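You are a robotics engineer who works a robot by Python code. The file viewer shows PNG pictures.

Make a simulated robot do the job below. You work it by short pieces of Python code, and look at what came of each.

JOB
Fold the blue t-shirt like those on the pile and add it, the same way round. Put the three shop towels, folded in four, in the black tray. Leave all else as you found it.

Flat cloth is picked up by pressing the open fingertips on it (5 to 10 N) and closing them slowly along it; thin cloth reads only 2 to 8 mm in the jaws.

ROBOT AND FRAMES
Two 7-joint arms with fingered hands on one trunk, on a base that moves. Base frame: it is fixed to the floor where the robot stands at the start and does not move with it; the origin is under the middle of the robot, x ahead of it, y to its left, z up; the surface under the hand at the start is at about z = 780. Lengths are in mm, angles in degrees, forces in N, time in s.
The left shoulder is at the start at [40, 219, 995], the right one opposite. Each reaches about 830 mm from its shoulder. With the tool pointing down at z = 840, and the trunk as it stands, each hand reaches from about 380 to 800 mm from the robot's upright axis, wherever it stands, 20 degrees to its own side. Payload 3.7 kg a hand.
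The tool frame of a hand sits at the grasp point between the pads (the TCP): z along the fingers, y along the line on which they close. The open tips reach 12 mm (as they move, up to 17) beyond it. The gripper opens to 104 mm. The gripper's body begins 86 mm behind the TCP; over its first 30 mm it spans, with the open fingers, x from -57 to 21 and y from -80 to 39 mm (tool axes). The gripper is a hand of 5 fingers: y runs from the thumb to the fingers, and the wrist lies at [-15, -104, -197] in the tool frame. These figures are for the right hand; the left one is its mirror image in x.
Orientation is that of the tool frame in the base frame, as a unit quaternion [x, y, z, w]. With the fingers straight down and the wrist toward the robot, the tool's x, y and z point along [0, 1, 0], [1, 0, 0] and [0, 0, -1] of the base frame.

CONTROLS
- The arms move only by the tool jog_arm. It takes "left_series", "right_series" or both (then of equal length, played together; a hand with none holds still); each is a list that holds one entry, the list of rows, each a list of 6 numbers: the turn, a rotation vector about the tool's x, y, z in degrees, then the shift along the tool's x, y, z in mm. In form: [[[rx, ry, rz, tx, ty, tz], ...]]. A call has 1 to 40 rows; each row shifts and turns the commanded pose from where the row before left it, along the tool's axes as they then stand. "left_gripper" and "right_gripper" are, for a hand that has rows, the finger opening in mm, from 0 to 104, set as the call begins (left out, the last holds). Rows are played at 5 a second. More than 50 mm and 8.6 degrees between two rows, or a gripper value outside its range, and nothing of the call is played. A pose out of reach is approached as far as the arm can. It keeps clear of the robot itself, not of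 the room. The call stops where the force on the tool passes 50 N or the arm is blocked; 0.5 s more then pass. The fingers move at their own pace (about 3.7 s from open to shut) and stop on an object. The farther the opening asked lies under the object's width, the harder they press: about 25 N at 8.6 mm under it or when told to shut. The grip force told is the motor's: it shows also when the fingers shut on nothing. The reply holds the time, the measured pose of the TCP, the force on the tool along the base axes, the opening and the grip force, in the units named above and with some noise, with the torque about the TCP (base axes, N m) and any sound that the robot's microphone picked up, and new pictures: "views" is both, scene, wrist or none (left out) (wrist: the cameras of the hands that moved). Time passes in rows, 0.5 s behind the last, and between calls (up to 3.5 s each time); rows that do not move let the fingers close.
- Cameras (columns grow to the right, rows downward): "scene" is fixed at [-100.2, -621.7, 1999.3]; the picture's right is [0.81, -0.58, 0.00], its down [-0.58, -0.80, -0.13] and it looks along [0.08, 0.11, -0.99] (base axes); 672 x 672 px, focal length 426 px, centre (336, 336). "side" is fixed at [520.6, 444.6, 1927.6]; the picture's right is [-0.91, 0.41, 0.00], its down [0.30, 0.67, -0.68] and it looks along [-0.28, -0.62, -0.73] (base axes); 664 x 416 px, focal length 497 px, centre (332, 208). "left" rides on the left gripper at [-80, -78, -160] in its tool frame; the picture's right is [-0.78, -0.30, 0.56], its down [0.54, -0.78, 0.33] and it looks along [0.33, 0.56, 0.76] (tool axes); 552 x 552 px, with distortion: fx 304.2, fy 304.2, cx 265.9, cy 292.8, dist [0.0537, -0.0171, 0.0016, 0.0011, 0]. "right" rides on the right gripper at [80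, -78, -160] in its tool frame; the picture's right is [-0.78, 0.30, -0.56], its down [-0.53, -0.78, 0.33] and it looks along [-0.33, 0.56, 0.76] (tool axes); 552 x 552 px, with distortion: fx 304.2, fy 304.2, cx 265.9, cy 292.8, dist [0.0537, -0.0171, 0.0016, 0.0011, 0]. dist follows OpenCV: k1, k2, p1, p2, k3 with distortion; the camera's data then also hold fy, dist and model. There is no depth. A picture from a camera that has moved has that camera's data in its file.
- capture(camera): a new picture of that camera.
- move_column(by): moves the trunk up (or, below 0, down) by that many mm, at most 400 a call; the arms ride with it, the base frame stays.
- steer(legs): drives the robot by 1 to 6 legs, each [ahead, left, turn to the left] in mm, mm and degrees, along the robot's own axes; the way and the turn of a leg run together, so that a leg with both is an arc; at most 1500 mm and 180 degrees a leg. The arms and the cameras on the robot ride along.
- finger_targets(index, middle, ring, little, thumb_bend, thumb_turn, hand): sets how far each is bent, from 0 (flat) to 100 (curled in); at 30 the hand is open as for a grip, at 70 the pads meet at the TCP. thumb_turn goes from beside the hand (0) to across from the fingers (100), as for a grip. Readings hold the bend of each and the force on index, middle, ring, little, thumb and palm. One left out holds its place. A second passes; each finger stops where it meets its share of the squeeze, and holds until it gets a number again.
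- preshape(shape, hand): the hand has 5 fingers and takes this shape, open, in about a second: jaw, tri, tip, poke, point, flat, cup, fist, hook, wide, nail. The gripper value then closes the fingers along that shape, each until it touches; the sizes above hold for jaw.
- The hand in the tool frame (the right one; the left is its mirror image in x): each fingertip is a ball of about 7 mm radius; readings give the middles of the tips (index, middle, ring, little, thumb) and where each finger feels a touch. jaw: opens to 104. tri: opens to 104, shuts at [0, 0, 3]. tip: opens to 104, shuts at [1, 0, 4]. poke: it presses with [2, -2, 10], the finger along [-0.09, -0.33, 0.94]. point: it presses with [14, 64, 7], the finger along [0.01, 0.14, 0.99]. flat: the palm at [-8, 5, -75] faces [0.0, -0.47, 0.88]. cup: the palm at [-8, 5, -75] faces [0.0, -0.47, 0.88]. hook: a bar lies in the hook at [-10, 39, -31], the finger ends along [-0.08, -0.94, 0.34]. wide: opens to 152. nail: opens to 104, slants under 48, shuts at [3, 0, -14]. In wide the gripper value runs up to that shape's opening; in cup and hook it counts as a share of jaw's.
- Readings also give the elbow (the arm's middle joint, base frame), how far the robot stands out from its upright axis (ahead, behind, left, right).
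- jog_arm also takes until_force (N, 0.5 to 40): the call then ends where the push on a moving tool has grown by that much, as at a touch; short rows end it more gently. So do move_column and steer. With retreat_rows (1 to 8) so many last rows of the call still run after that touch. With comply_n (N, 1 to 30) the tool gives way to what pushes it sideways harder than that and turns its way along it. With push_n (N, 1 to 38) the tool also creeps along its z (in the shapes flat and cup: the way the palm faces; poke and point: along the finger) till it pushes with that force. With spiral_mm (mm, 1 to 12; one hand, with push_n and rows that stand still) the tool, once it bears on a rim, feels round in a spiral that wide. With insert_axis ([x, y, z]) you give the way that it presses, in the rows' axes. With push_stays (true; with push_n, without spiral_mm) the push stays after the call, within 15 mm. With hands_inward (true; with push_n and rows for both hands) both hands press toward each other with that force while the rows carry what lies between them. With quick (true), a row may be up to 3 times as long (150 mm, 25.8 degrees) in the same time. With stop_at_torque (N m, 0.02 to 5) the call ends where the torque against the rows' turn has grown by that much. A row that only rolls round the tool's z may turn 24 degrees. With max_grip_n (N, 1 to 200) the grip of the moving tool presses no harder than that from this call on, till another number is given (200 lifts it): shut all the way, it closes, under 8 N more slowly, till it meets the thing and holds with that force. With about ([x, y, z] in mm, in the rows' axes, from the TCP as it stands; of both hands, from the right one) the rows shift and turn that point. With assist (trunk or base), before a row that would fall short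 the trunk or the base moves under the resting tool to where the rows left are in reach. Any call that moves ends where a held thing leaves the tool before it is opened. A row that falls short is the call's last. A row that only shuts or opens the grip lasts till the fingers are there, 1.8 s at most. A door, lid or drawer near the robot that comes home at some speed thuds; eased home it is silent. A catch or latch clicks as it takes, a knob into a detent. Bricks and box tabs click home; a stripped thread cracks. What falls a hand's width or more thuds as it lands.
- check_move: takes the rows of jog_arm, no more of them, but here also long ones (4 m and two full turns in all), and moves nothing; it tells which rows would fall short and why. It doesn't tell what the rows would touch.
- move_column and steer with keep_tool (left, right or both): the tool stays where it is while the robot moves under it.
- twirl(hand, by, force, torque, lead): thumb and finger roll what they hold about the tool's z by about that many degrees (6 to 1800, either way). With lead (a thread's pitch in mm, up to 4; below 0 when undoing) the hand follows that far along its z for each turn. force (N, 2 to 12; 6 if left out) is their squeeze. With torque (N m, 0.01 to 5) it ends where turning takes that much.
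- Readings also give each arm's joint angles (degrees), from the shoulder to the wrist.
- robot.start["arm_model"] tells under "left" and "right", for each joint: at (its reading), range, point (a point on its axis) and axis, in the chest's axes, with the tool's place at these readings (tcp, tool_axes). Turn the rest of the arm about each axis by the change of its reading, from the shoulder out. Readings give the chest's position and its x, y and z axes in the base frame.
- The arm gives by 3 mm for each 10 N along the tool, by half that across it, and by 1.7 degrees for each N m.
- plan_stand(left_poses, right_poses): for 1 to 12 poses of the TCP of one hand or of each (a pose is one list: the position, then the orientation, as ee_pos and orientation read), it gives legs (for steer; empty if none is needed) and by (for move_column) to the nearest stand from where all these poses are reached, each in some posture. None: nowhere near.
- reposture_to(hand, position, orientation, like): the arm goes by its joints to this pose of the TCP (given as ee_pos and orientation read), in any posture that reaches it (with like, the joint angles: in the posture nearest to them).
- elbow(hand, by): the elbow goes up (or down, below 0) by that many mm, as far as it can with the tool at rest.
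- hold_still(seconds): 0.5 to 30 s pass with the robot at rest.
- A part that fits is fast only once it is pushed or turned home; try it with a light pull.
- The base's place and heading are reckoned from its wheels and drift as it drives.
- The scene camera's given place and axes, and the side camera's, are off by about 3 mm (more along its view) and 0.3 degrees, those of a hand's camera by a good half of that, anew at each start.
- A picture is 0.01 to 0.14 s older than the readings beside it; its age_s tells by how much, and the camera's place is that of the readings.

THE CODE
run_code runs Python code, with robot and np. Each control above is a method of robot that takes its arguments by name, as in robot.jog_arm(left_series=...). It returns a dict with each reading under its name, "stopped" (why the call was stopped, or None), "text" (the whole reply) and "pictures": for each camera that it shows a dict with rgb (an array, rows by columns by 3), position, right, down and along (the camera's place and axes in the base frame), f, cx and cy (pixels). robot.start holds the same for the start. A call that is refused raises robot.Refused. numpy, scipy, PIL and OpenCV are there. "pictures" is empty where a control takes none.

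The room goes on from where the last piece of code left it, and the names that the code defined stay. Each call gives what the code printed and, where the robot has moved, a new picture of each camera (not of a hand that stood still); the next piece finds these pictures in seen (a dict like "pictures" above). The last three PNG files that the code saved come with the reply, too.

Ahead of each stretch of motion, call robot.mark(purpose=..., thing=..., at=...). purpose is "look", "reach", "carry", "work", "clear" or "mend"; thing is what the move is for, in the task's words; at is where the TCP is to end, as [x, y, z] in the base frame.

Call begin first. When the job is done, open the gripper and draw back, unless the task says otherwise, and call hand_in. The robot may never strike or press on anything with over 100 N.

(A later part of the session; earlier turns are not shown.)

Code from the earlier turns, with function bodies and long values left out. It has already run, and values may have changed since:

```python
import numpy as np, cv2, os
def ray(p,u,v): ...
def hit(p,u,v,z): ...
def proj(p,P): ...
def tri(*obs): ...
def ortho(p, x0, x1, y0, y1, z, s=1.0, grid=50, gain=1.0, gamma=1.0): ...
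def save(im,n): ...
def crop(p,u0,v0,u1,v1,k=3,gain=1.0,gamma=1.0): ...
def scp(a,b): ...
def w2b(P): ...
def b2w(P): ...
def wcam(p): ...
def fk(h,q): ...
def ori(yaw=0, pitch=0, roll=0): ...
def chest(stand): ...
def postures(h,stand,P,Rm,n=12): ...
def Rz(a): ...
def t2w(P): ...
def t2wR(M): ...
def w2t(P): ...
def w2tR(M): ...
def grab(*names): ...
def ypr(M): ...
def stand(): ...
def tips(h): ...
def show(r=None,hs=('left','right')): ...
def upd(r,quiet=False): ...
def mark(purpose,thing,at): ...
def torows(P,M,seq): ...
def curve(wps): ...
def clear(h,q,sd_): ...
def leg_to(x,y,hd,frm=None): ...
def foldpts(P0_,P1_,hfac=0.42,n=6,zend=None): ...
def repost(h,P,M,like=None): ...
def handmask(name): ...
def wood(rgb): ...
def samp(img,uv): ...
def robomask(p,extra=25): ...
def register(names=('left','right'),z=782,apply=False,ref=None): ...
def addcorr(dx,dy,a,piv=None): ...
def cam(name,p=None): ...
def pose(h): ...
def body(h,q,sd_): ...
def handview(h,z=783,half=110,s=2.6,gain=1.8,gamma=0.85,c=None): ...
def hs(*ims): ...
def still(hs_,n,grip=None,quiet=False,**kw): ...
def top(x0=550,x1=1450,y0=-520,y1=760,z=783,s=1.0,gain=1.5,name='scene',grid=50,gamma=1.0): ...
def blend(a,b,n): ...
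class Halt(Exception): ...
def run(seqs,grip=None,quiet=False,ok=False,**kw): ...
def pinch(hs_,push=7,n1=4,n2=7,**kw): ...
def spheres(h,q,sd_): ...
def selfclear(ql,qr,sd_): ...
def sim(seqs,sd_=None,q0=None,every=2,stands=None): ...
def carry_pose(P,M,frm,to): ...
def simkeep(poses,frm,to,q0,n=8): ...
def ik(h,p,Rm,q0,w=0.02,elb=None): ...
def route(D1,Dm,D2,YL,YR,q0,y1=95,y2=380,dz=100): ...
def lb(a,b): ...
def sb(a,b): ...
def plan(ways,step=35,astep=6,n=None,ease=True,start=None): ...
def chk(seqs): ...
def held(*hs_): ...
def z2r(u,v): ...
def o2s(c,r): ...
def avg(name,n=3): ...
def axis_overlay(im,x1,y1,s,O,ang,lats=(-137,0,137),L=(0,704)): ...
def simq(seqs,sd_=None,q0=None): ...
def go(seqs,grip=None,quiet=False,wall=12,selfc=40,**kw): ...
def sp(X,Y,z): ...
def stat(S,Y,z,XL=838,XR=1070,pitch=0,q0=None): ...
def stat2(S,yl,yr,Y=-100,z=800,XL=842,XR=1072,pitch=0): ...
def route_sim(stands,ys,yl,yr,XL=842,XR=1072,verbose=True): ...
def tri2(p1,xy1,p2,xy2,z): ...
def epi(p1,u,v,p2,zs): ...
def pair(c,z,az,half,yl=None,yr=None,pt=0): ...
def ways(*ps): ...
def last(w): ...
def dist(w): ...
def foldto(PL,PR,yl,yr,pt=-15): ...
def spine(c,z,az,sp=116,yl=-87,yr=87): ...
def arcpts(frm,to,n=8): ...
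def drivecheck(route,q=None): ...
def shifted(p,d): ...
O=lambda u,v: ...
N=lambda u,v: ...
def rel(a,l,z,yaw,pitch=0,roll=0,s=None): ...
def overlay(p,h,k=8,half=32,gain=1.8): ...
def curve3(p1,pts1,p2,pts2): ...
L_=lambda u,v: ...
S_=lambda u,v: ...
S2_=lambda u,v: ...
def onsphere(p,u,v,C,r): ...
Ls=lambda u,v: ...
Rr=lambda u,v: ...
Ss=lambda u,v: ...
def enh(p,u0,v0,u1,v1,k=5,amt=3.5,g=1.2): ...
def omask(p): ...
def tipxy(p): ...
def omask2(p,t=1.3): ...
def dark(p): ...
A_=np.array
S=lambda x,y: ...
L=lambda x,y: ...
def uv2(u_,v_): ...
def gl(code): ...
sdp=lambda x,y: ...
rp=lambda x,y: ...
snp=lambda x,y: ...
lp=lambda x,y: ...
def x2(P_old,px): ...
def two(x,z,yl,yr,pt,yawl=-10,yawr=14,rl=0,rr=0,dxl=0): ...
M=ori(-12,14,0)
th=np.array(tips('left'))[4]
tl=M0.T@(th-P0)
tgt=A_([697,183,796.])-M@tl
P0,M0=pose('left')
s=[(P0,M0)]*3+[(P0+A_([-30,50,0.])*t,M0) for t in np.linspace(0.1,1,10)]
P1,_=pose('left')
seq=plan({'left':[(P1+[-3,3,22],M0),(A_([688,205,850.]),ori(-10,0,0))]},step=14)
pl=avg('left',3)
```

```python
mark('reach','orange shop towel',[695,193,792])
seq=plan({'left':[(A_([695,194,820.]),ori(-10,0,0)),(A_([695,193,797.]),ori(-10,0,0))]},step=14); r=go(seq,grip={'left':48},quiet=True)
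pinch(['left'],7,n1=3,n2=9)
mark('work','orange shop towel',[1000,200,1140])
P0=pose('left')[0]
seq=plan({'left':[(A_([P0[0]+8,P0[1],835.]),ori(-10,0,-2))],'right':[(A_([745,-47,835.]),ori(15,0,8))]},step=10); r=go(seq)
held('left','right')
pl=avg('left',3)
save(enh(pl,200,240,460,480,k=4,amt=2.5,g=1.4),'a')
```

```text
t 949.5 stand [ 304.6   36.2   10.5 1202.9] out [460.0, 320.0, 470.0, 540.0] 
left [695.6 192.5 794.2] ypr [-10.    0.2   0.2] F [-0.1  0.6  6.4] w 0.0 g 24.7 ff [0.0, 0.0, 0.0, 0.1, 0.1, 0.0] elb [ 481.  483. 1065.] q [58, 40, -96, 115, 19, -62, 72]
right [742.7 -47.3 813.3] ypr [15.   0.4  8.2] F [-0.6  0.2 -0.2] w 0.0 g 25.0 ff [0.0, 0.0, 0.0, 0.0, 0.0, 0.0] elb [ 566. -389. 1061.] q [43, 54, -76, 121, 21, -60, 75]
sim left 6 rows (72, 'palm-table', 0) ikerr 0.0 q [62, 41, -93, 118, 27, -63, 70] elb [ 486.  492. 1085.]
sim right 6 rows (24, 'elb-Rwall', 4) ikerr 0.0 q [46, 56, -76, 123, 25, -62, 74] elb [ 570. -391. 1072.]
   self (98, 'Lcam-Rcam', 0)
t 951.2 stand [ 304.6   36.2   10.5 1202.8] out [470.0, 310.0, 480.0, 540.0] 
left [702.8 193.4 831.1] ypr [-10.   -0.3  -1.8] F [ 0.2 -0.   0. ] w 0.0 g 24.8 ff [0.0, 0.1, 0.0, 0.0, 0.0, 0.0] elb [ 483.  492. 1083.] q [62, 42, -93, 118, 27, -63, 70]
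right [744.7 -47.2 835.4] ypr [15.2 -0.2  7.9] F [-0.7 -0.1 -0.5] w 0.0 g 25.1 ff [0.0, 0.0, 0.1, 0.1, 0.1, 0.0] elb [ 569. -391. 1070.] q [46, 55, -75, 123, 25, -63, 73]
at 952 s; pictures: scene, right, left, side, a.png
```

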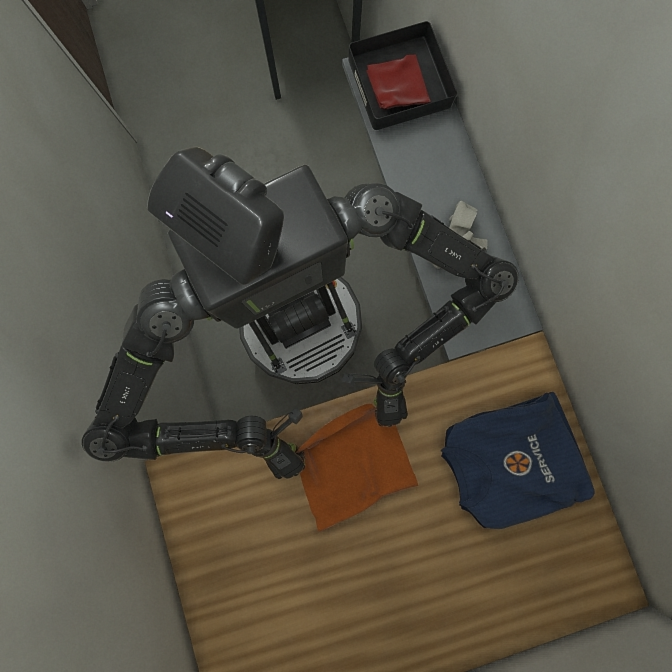

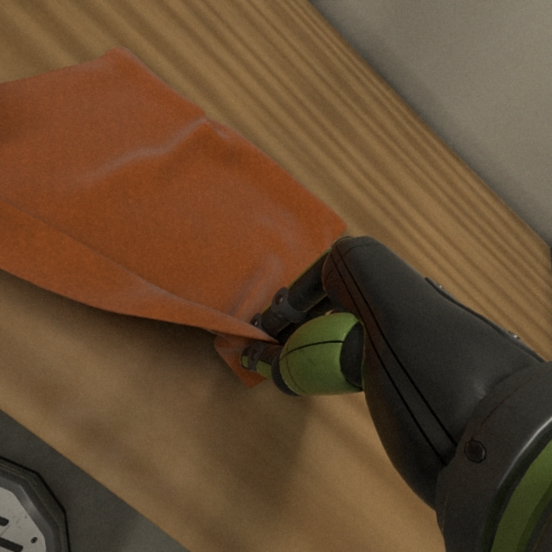

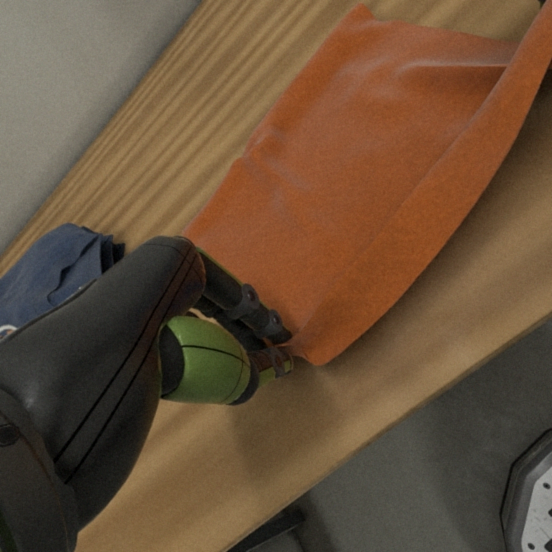

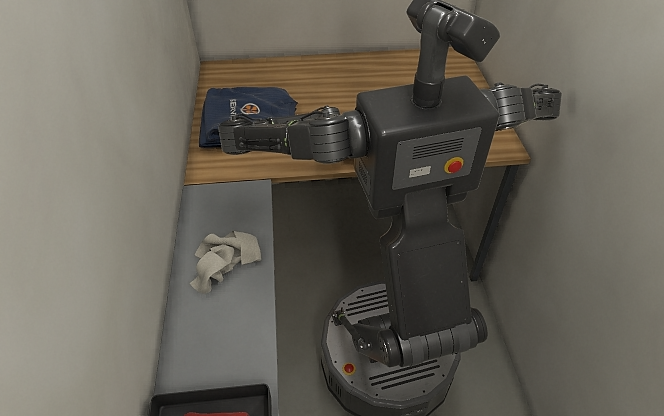

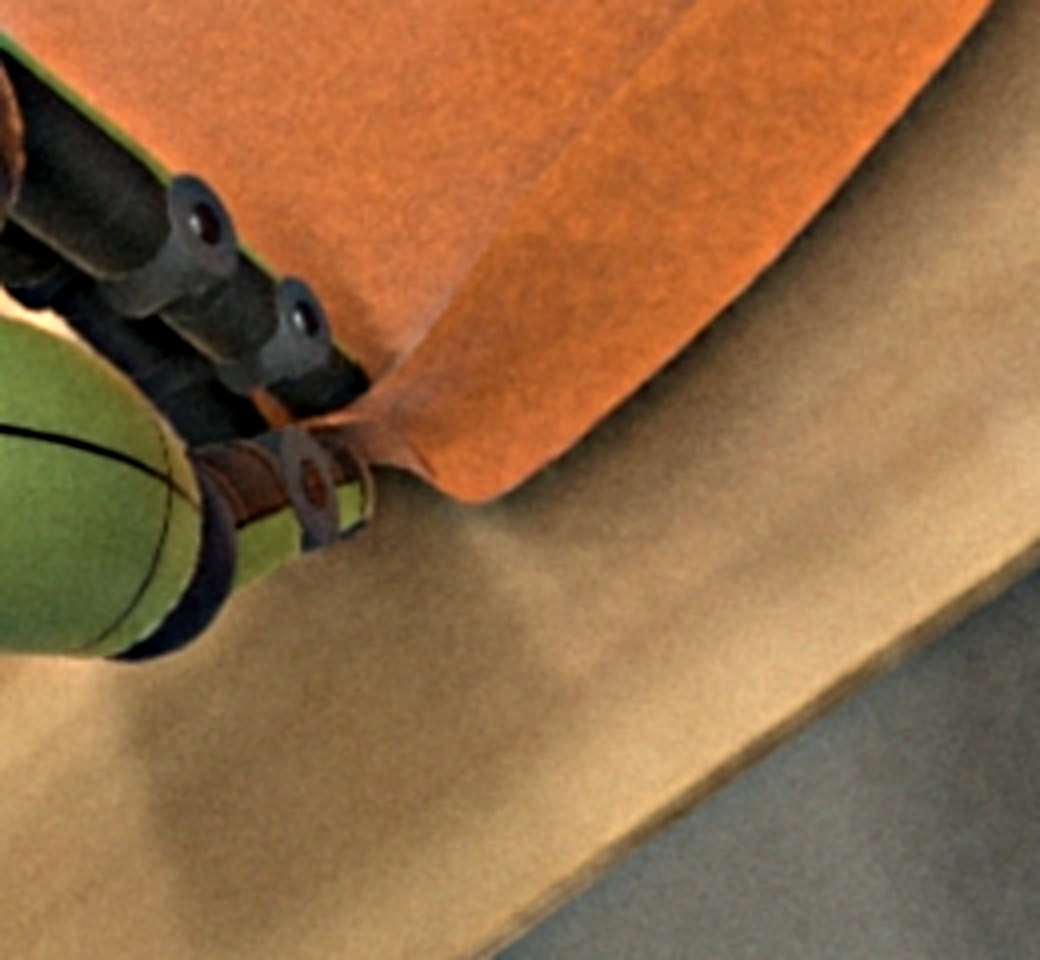

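```python
w=ways(two(770,930,200,-44,5,-10,14,-3,8),two(780,1040,204,-42,14,-10,13,-3,7),two(775,1135,205,-41,24,-10,12,-3,6))
seq=plan(w,step=24); r=go(seq); r=robot.hold_still(seconds=0.8); upd(r); held('left','right')
pl,pr,psn,psd=grab('left','right','scene','side')
save(hs(enh(psn,270,380,470,520,k=5,amt=2,g=1.5)),'a')
```

```text
sim left 17 rows (111, 'palm-table', 0) ikerr 0.0 q [89, 46, -74, 126, 46, -70, 65] elb [ 493.  516. 1203.]
sim right 17 rows (16, 'elb-Rwall', 8) ikerr 0.0 q [76, 55, -57, 140, 42, -92, 75] elb [ 619. -380. 1168.]
   self (99, 'Lcam-Rcam', 0)
t 955.4 stand [ 304.6   36.2   10.5 1202. ] out [530.0, 320.0, 510.0, 540.0] 
left [ 774.3  206.6 1134.5] ypr [-10.   24.2  -3. ] F [0.2 0.5 0.2] w 0.0 g 25.3 ff [0.0, 0.1, 0.0, 0.0, 0.0, 0.0] elb [ 487.  517. 1205.] q [89, 48, -74, 127, 46, -70, 66]
right [ 775.1  -39.7 1135.2] ypr [11.8 23.8  5.7] F [-0.9 -0.2 -0.7] w 0.0 g 24.9 ff [0.0, 0.0, 0.1, 0.0, 0.0, 0.0] elb [ 624. -376. 1166.] q [76, 53, -57, 140, 42, -94, 75]
t 956.3 stand [ 304.6   36.2   10.5 1202. ] out [530.0, 320.0, 510.0, 540.0] 
left [ 774.3  206.7 1134.3] ypr [-10.   24.2  -3. ] F [0.1 0.4 0.3] w 0.0 g 25.1 ff [0.0, 0.0, 0.0, 0.0, 0.0, 0.0] elb [ 487.  517. 1205.] q [89, 48, -74, 127, 46, -70, 66]
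right [ 775.1  -39.9 1134.9] ypr [11.8 23.8  5.7] F [-0.9 -0.4 -0.8] w 0.0 g 24.3 ff [0.0, 0.1, 0.1, 0.0, 0.0, 0.0] elb [ 624. -376. 1166.] q [76, 53, -57, 140, 42, -94, 75]
at 957 s; pictures: scene, right, left, side, a.png
```

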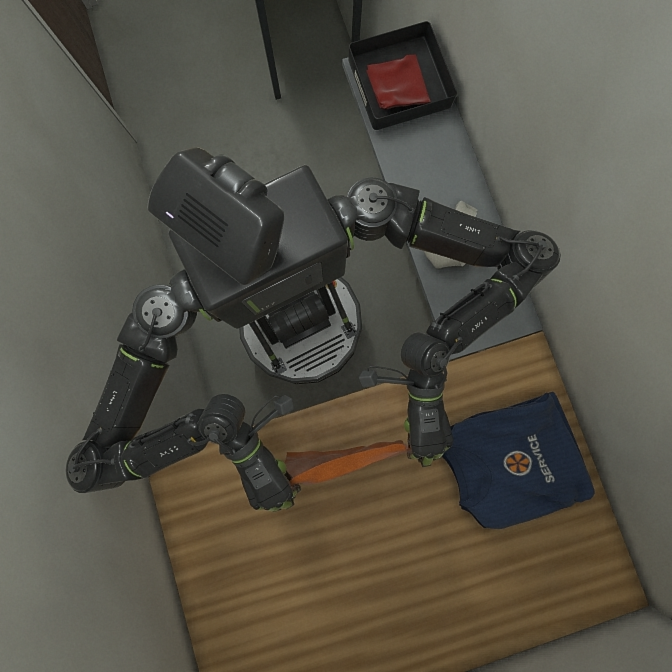

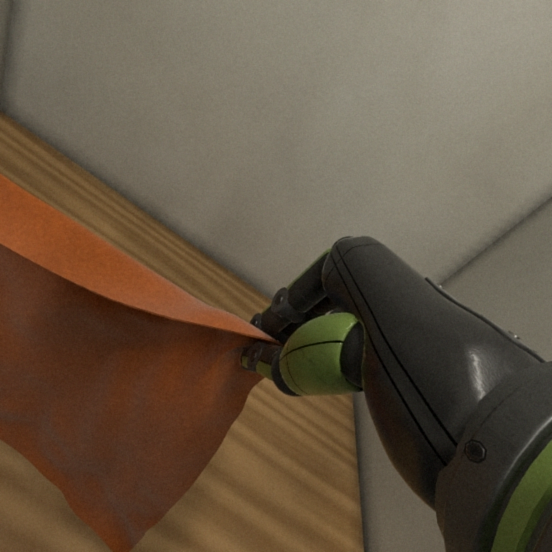

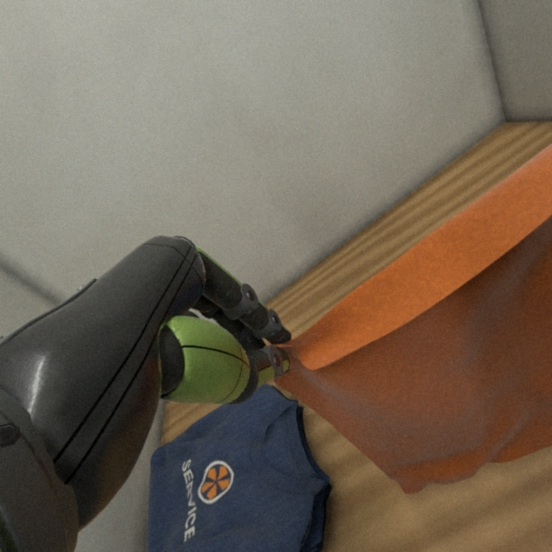

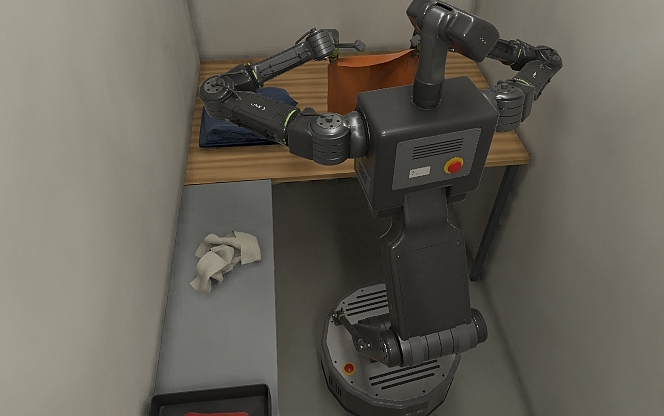

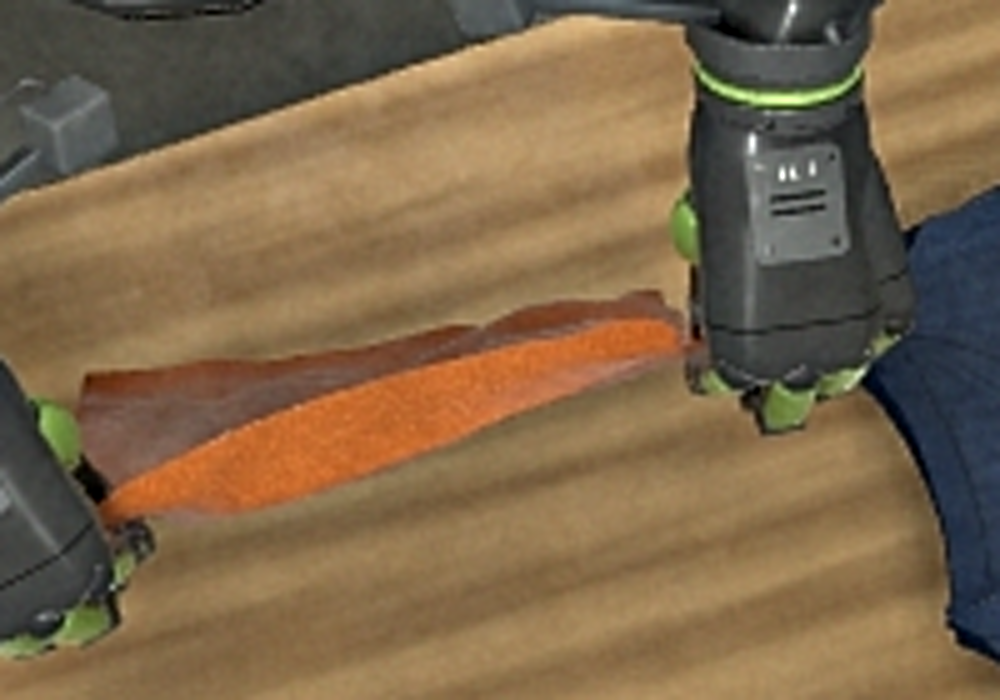

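```python
print('A',tri((pl,410,492),(psn,402,438.4)))
print('D',tri((pr,122,553),(psn,287,455)))
print('mid',tri((pl,490,462),(psn,270+478/5,380+327/5)))
pl=avg('left',3)
save(enh(pl,260,300,552,520,k=3,amt=2.5,g=1.5),'a')
w=ways(two(715,1095,205,-41,20,-10,12,-3,6),two(730,1068,205,-41,20,-10,12,-3,6),two(810,1035,205,-41,20,-10,12,-3,6),two(905,975,205,-41,18,-10,12,-3,6),two(975,925,205,-41,18,-10,12,-3,6))
seq=plan(w,step=22); sim(seq)
```

```text
A (array([792.4, 222.5, 845.9]), [3.4, 3.4])
D (array([737.1, -68.7, 876.5]), [3.1, 3.1])
mid (array([779.6, 130. , 851.7]), [1.8, 1.8])
sim left 22 rows (129, 'elb-Lwall', 4) ikerr 0.0 q [75, 20, -87, 66, 43, -35, 47] elb [ 575.  405. 1123.]
sim right 22 rows (18, 'elb-Rwall', 8) ikerr 34.0 q [78, 44, -96, 89, 29, -42, 78] elb [ 653. -329. 1152.]
   self (92, 'Rwr-head', 2)
at 959 s; pictures: a.png
```

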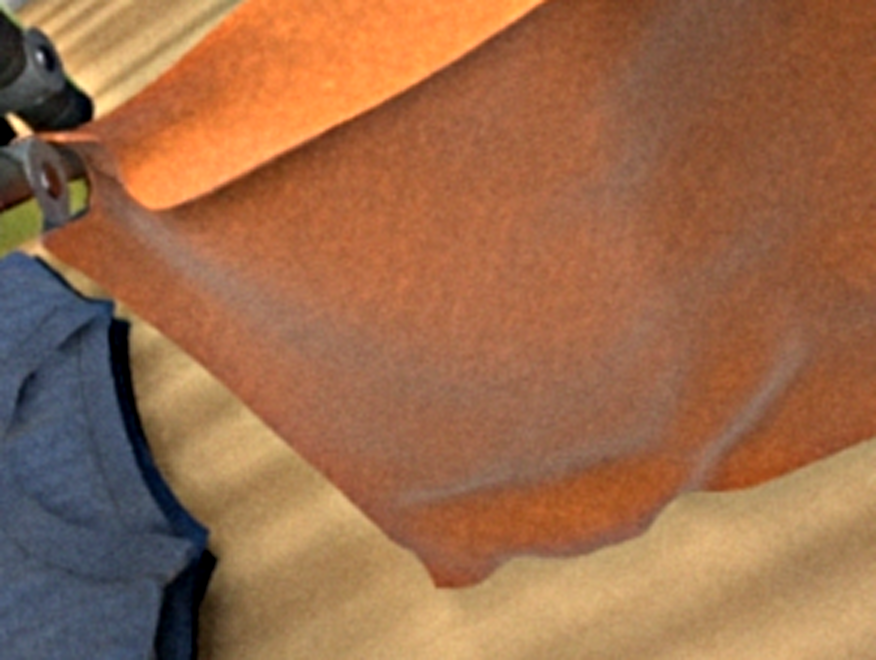

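```python
mark('work','orange shop towel',[1005,82,925])
w=ways(two(768,1095,205,-41,22,-10,12,-3,6),two(785,1062,205,-41,22,-10,12,-3,6),two(860,1025,205,-41,22,-10,12,-3,6),two(945,970,205,-41,22,-10,12,-3,6),two(1005,922,205,-41,22,-10,12,-3,6))
seq=plan(w,step=22); r=go(seq); held('left','right')
psn=avg('scene',4); pl,pr=grab('left','right')
save(ortho(psn,660,1100,-120,320,785,s=2.2,gain=1.5),'a')
```

```text
sim left 19 rows (140, 'elb-Lwall', 0) ikerr 0.0 q [74, 16, -87, 56, 42, -27, 47] elb [ 584.  383. 1118.]
sim right 19 rows (19, 'elb-Rwall', 4) ikerr 0.0 q [61, 40, -70, 82, 23, -42, 63] elb [ 641. -314. 1086.]
   self (106, 'Lcam-Rcam', 0)
t 964.0 stand [ 304.6   36.2   10.5 1202.8] out [760.0, 310.0, 360.0, 480.0] 
left [1005.5  204.6  922. ] ypr [-9.8 22.1 -3. ] F [0.3 0.2 0.1] w 0.0 g 24.8 ff [0.0, 0.0, 0.1, 0.0, 0.1, 0.0] elb [ 581.  386. 1116.] q [73, 17, -86, 58, 40, -28, 47]
right [1005.7  -39.4  922.4] ypr [12.2 22.1  6.1] F [-0.6 -0.1 -0.7] w 0.0 g 24.4 ff [0.0, 0.0, 0.0, 0.0, 0.0, 0.0] elb [ 641. -316. 1085.] q [61, 40, -70, 83, 23, -43, 63]
at 964 s; pictures: scene, right, left, side, a.png
```

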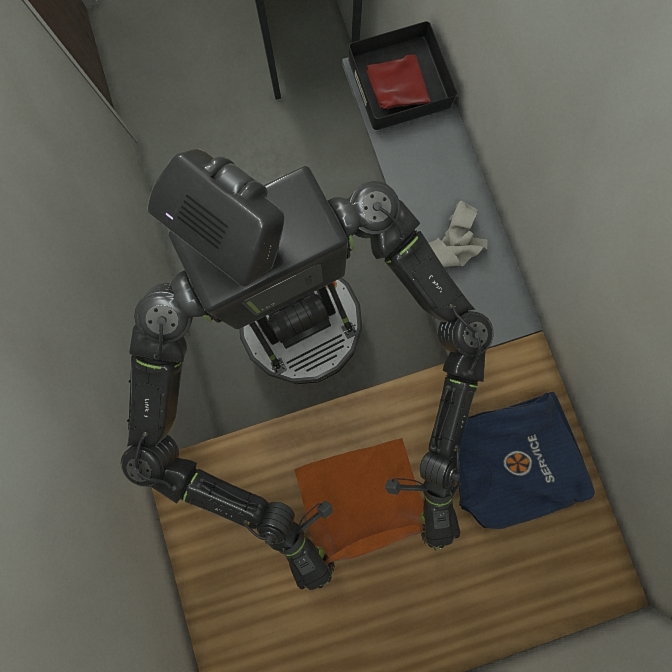

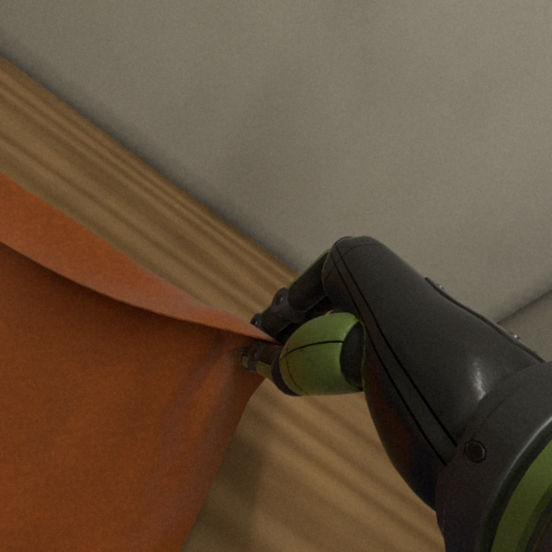

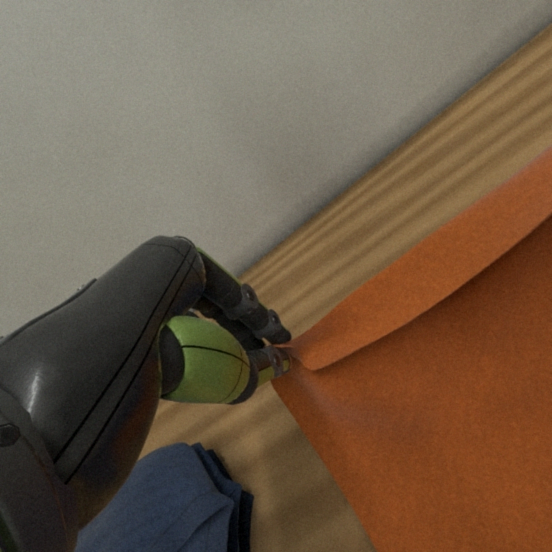

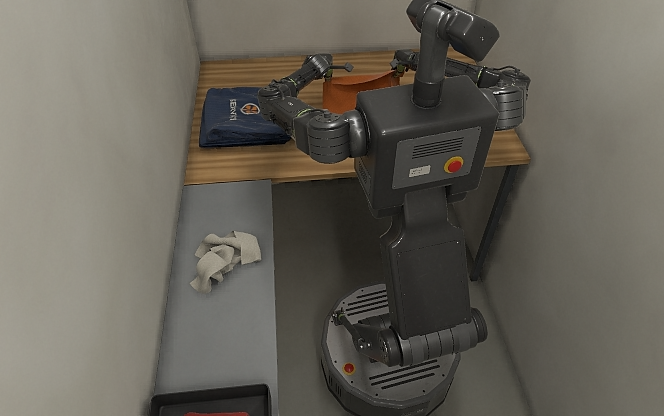

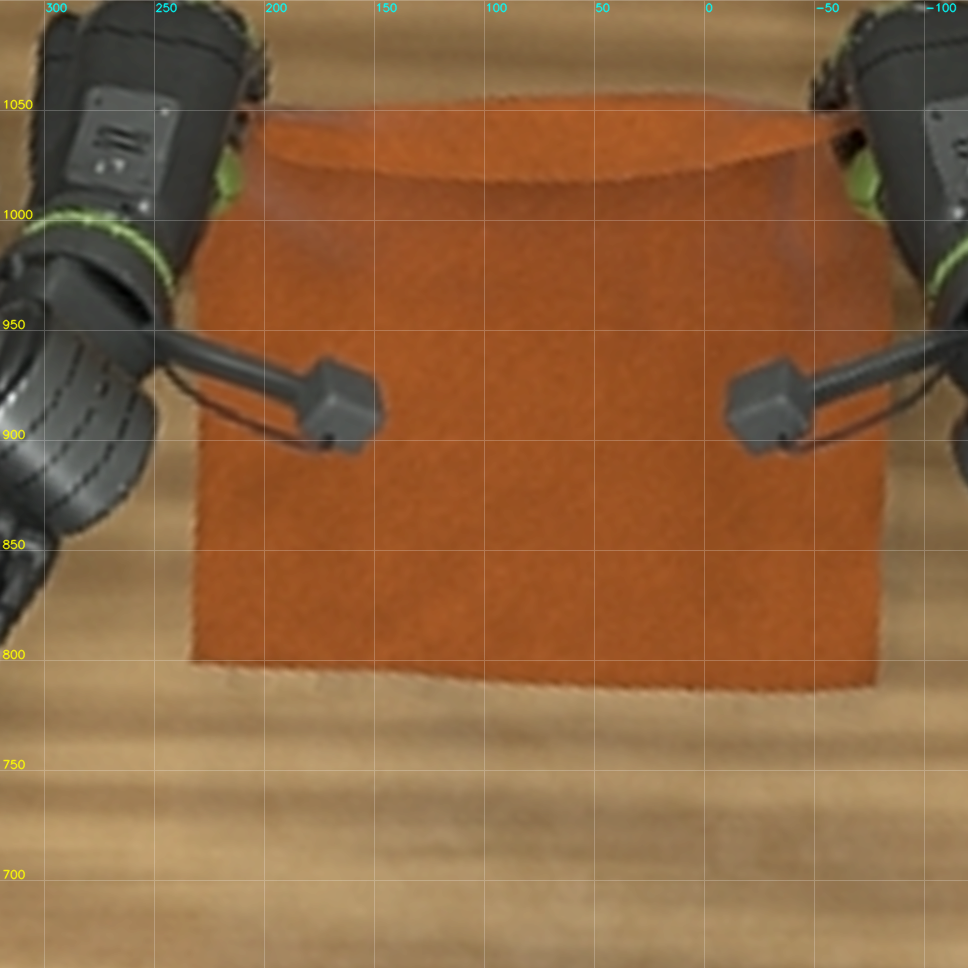

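```python
mark('work','orange shop towel',[823,83,808])
def two2(xl,yl,xr,yr,z,pt,yawl=-8,yawr=10,rl=-2,rr=5): return {'left':(A_([xl,yl,z],float),ori(yawl,pt,rl)),'right':(A_([xr,yr,z],float),ori(yawr,pt,rr))}
w=ways(two2(962,205,958,-41,918,20),two2(908,206,902,-41,897,17),two2(865,207,857,-41,860,14),two2(840,208,831,-41,826,12))
seq=plan(w,step=18); r=go(seq); held('left','right')
psn=avg('scene',4); pl,pr=avg('left',2),avg('right',2)
save(hs(ortho(psn,740,1020,-120,280,785,s=2.2,gain=1.5)),'a')
save(hs(crop(pl,150,150,552,552,k=2,gain=1.4),crop(pr,0,150,402,552,k=2,gain=1.7)),'b')
```

```text
sim left 15 rows (95, 'palm-table', 14) ikerr 0.0 q [59, 33, -86, 93, 20, -47, 65] elb [ 510.  457. 1063.]
sim right 15 rows (52, 'elb-Rwall', 12) ikerr 0.0 q [44, 48, -74, 110, 9, -59, 79] elb [ 583. -360. 1046.]
   self (91, 'Lcam-Rcam', 4)
t 967.5 stand [ 304.6   36.2   10.5 1202.9] out [600.0, 310.0, 440.0, 510.0] 
left [838.6 208.  827.4] ypr [-8.3 11.8 -2.2] F [0.1 0.  0.2] w 0.0 g 25.3 ff [0.1, 0.0, 0.0, 0.1, 0.1, 0.1] elb [ 508.  459. 1067.] q [60, 34, -87, 94, 21, -47, 66]
right [830.4 -40.6 825.5] ypr [10.1 12.   5.2] F [-0.4 -0.6 -0.5] w 0.0 g 25.6 ff [0.0, 0.0, 0.0, 0.0, 0.1, 0.0] elb [ 583. -362. 1045.] q [44, 48, -74, 110, 9, -60, 79]
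at 968 s; pictures: scene, right, left, side, a.png, b.png
```

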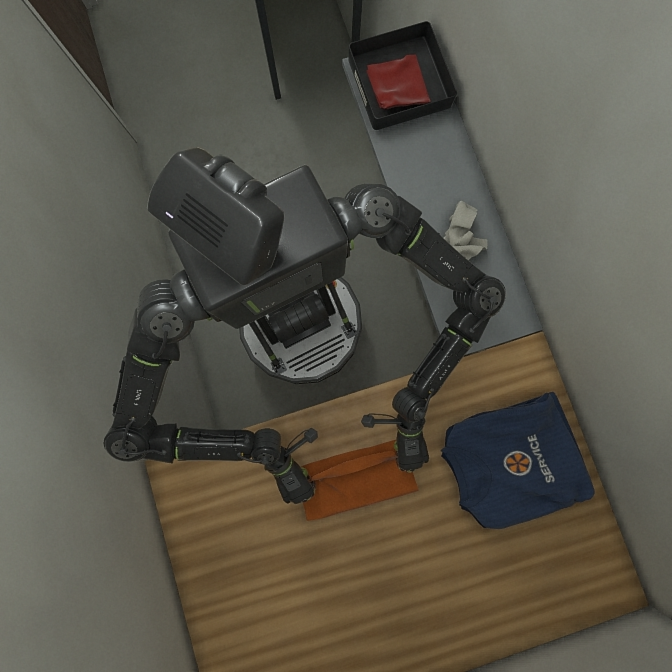

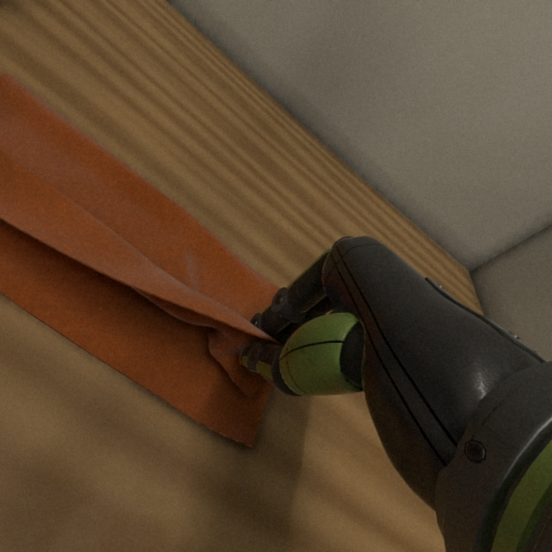

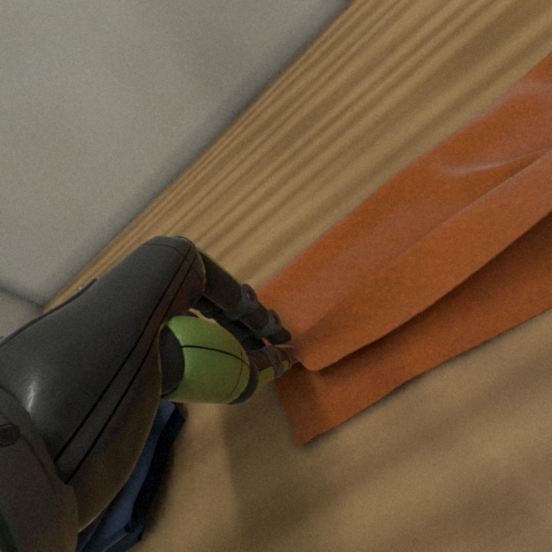

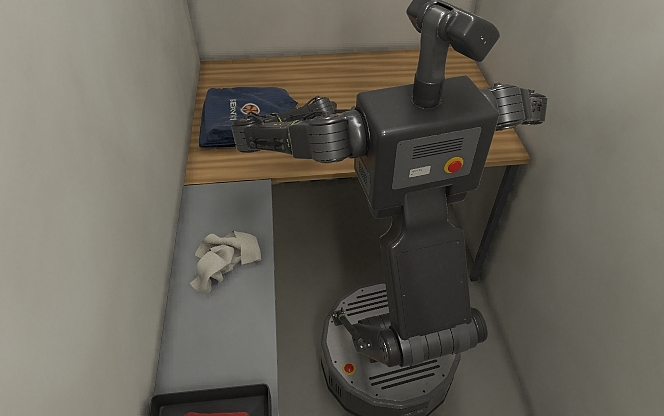

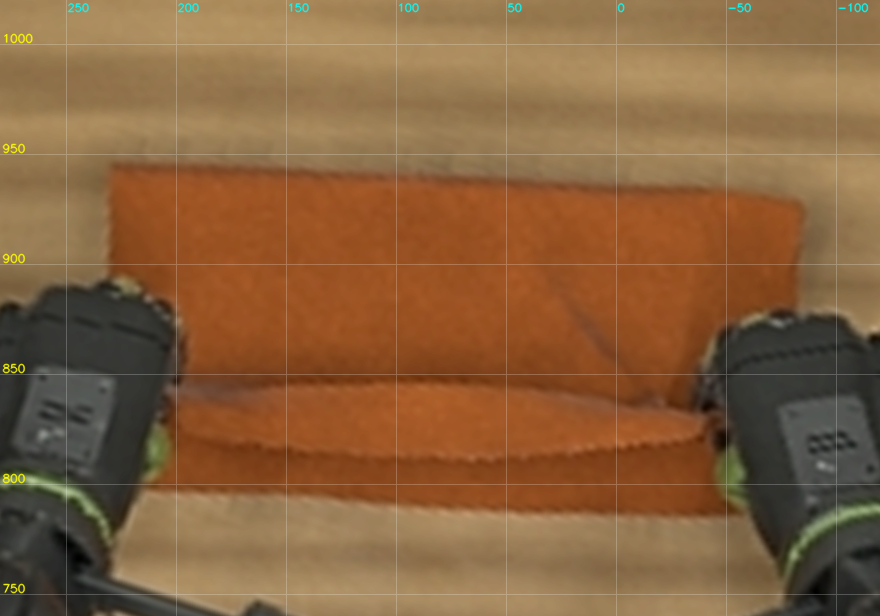

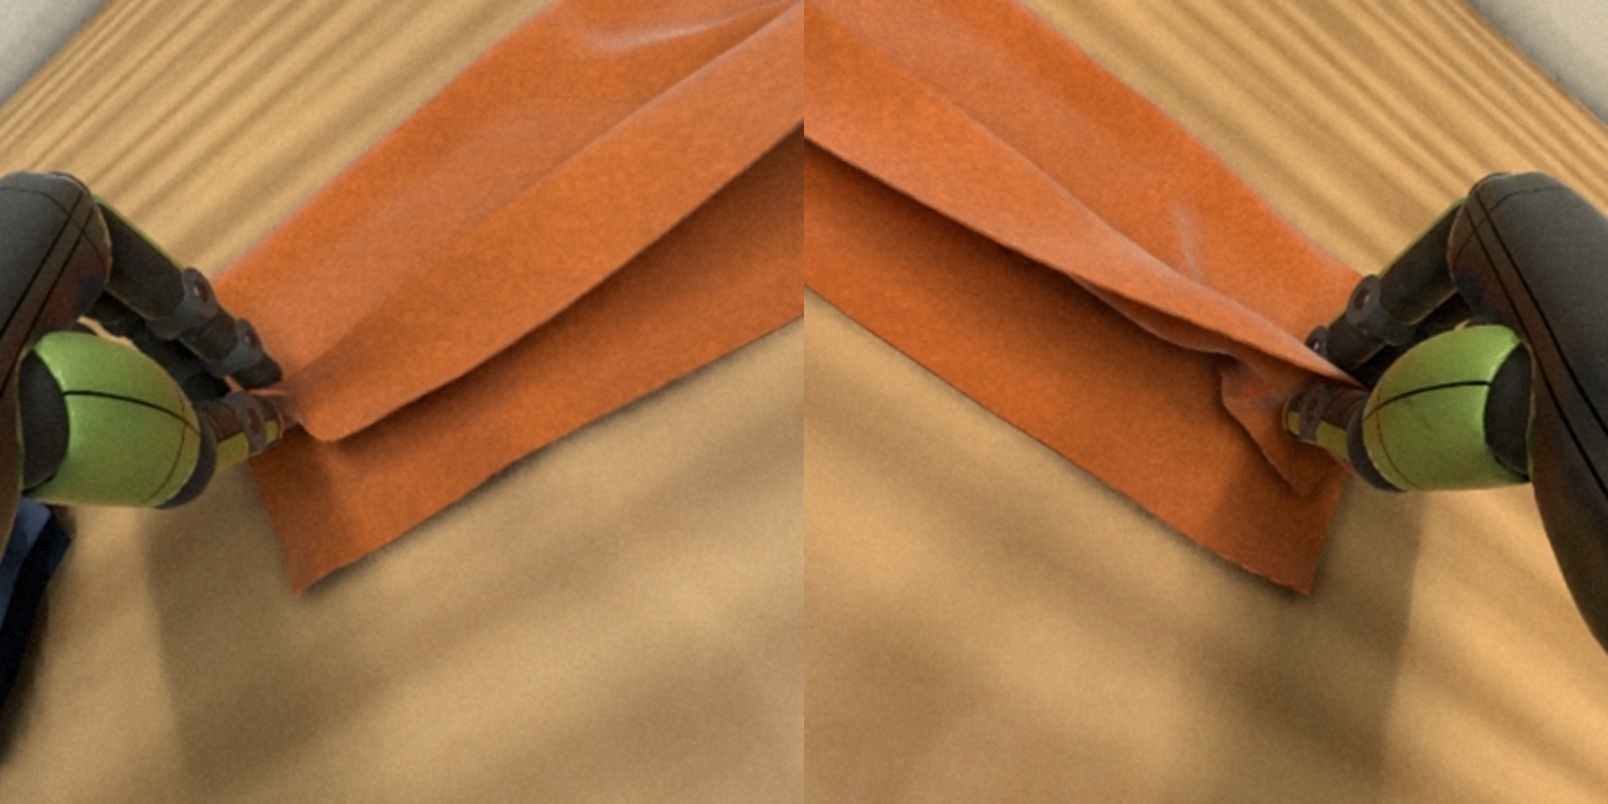

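```python
w=ways(two2(821,208,815,-43,808,15))
w['left']=[(A_([821,208,805.]),w['left'][0][1])]
seq=plan(w,step=8); r=go(seq)
mark('clear','orange shop towel',[765,83,880])
still(['left','right'],4,grip={'left':24,'right':24},quiet=True)
w=ways(two2(805,210,795,-45,814,15),two2(780,214,768,-49,822,12),two2(765,220,755,-52,875,5))
seq=plan(w,step=12); r=go(seq)
psn=avg('scene',4); pl,pr=avg('left',2),avg('right',2)
save(hs(ortho(psn,740,1020,-120,280,787,s=2.2,gain=1.5)),'a')
save(hs(crop(pl,150,100,552,502,k=2,gain=1.4),crop(pr,0,100,402,502,k=2,gain=1.7)),'b')
```

```text
sim left 6 rows (72, 'palm-table', 5) ikerr 0.0 q [54, 35, -86, 95, 10, -46, 71] elb [ 490.  462. 1043.]
sim right 6 rows (49, 'elb-Rwall', 5) ikerr 0.0 q [39, 48, -74, 111, -1, -59, 84] elb [ 568. -364. 1034.]
   self (92, 'Lcam-Rcam', 0)
t 969.4 stand [ 304.6   36.2   10.5 1203. ] out [580.0, 310.0, 450.0, 520.0] 
left [821.8 208.1 805.2] ypr [-8.  15.2 -2.2] F [ 0.2 -0.4  0.6] w 0.0 g 24.9 ff [0.0, 0.0, 0.0, 0.0, 0.0, 0.1] elb [ 489.  463. 1047.] q [54, 35, -86, 96, 9, -46, 72]
right [815.1 -42.9 808.8] ypr [10.1 14.8  4.9] F [-0.6  0.1 -0.5] w 0.0 g 24.9 ff [0.1, 0.1, 0.0, 0.0, 0.0, 0.0] elb [ 569. -365. 1033.] q [40, 48, -74, 112, 0, -60, 84]
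sim left 12 rows (74, 'palm-table', 0) ikerr 0.0 q [64, 42, -86, 112, 31, -60, 64] elb [ 487.  497. 1097.]
sim right 12 rows (25, 'elb-Rwall', 10) ikerr 0.0 q [46, 55, -71, 128, 20, -73, 78] elb [ 573. -387. 1070.]
   self (95, 'Lcam-Rcam', 0)
t 973.9 stand [ 304.6   36.2   10.5 1202.8] out [550.0, 310.0, 480.0, 540.0] 
left [764.3 219.4 875.3] ypr [-7.9  5.  -2. ] F [0.1 0.3 0.3] w 25.9 g 0.0 ff [0.1, 0.1, 0.1, 0.0, 0.0, 0.0] elb [ 485.  497. 1099.] q [64, 43, -86, 113, 31, -60, 64]
right [754.6 -51.5 874.6] ypr [9.9 5.3 5. ] F [-0.7 -0.1 -0.6] w 25.2 g 0.0 ff [0.0, 0.0, 0.0, 0.0, 0.0, 0.1] elb [ 573. -388. 1068.] q [46, 54, -72, 129, 19, -74, 78]
at 974 s; pictures: scene, right, left, side, a.png, b.png
```

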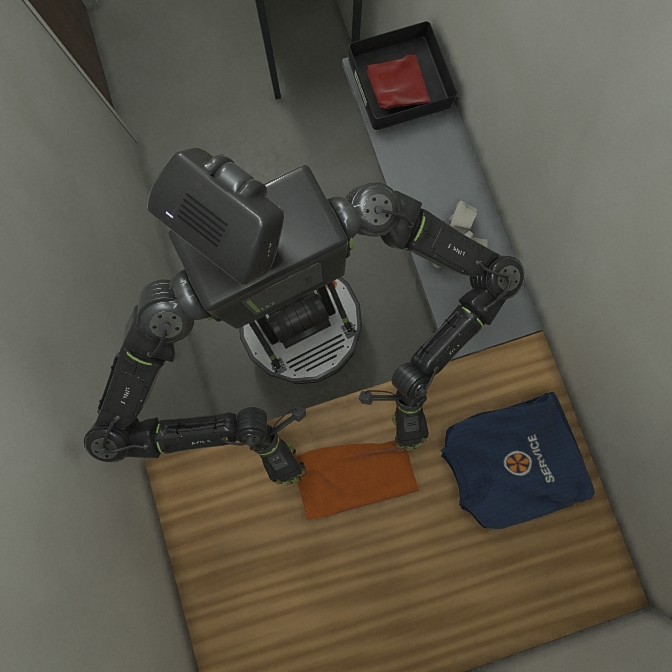

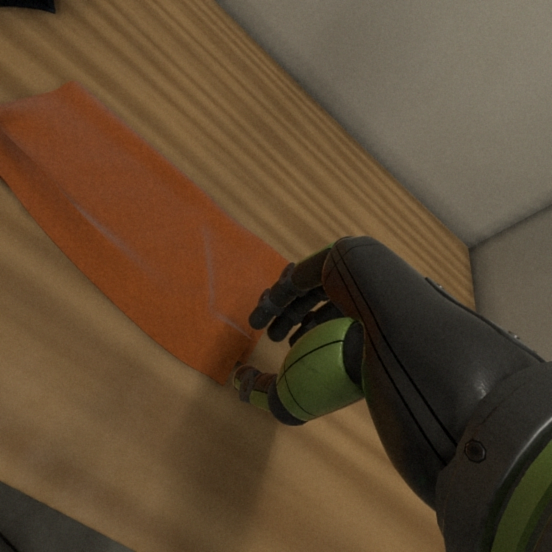

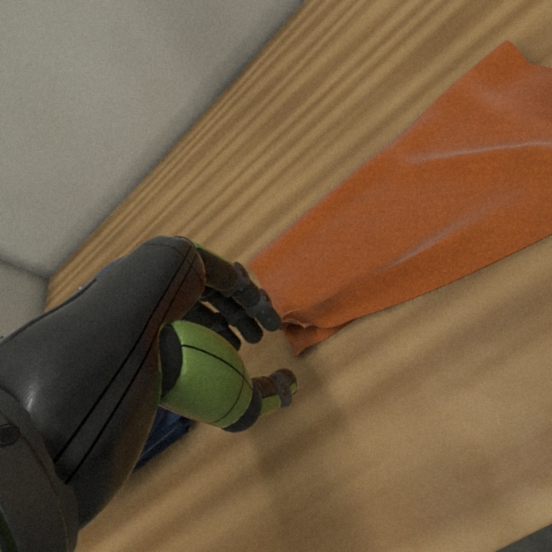

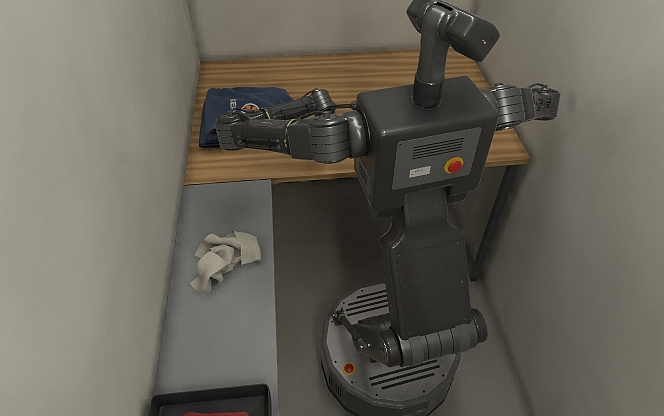

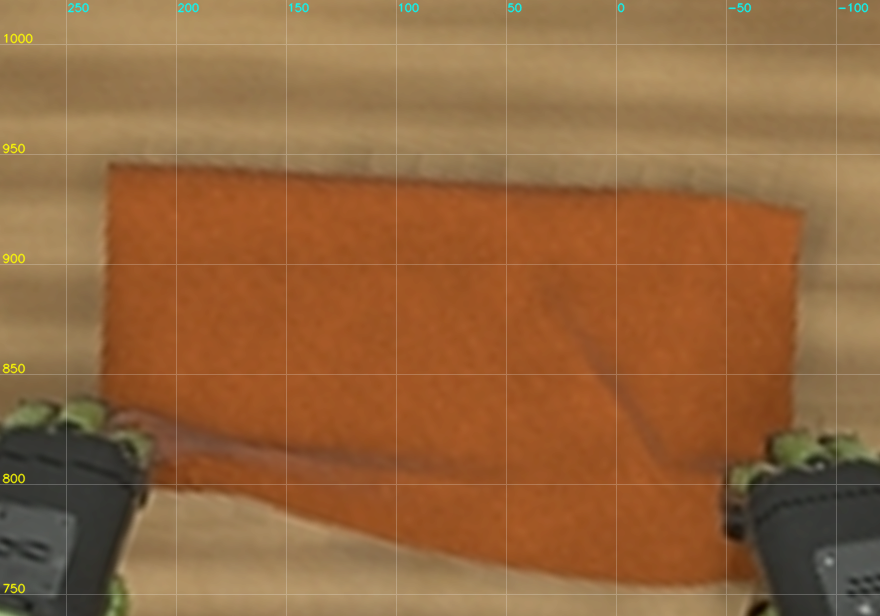

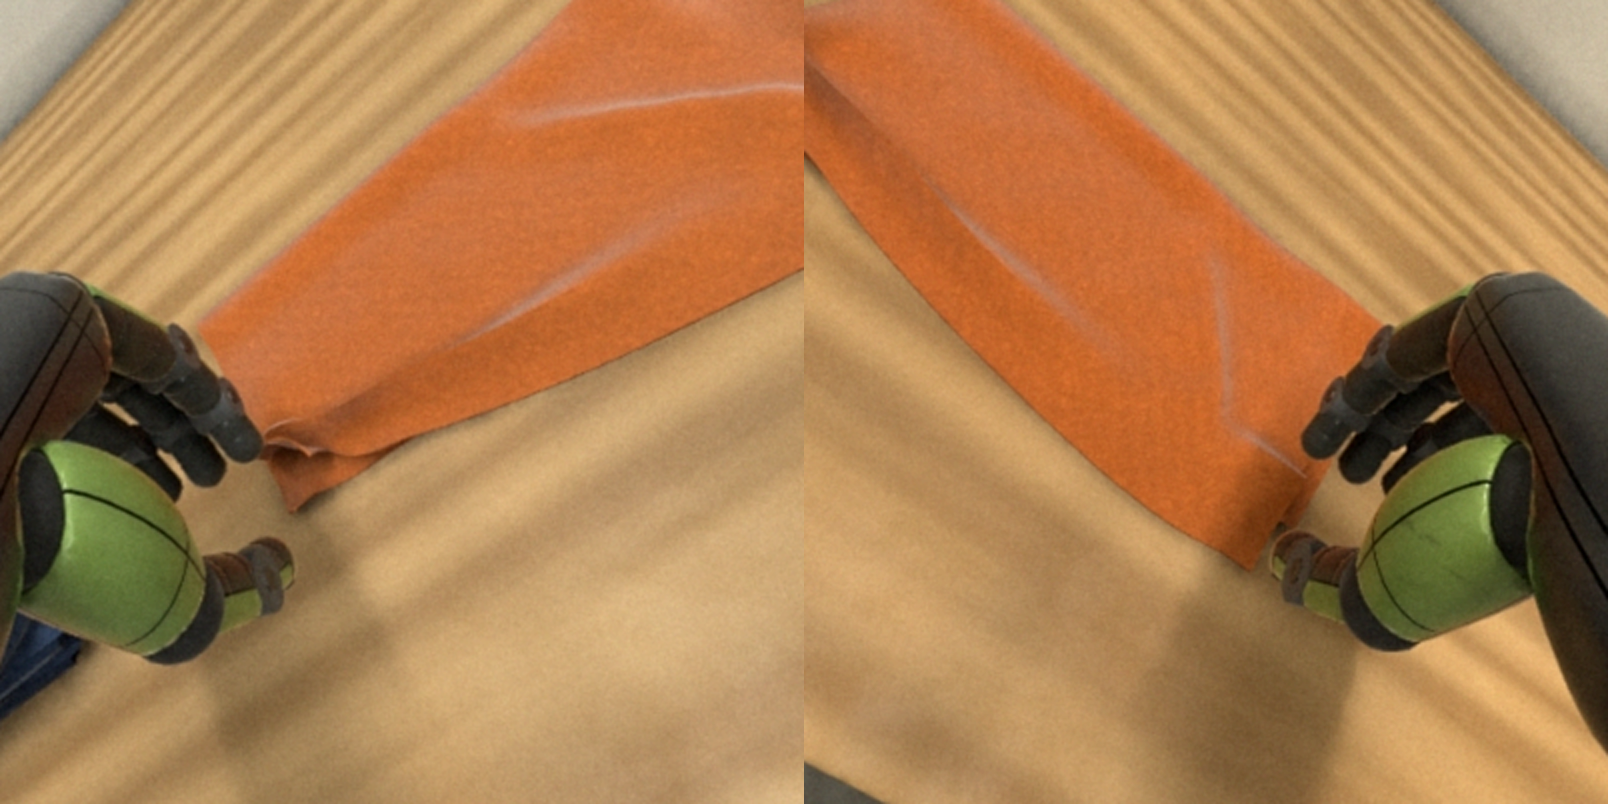

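```python
pl,pr=avg('left',4),avg('right',4)
save(hs(ortho(pl,740,900,130,270,787,s=5,gain=1.5,grid=20),ortho(pr,720,880,-120,20,785,s=5,gain=1.9,grid=20)),'a')
save(hs(enh(pl,250,280,370,380,k=7,amt=3,g=1.4),enh(pr,170,290,290,390,k=7,amt=3,g=1.9)),'b')
```

```text
at 974 s; pictures: a.png, b.png
```

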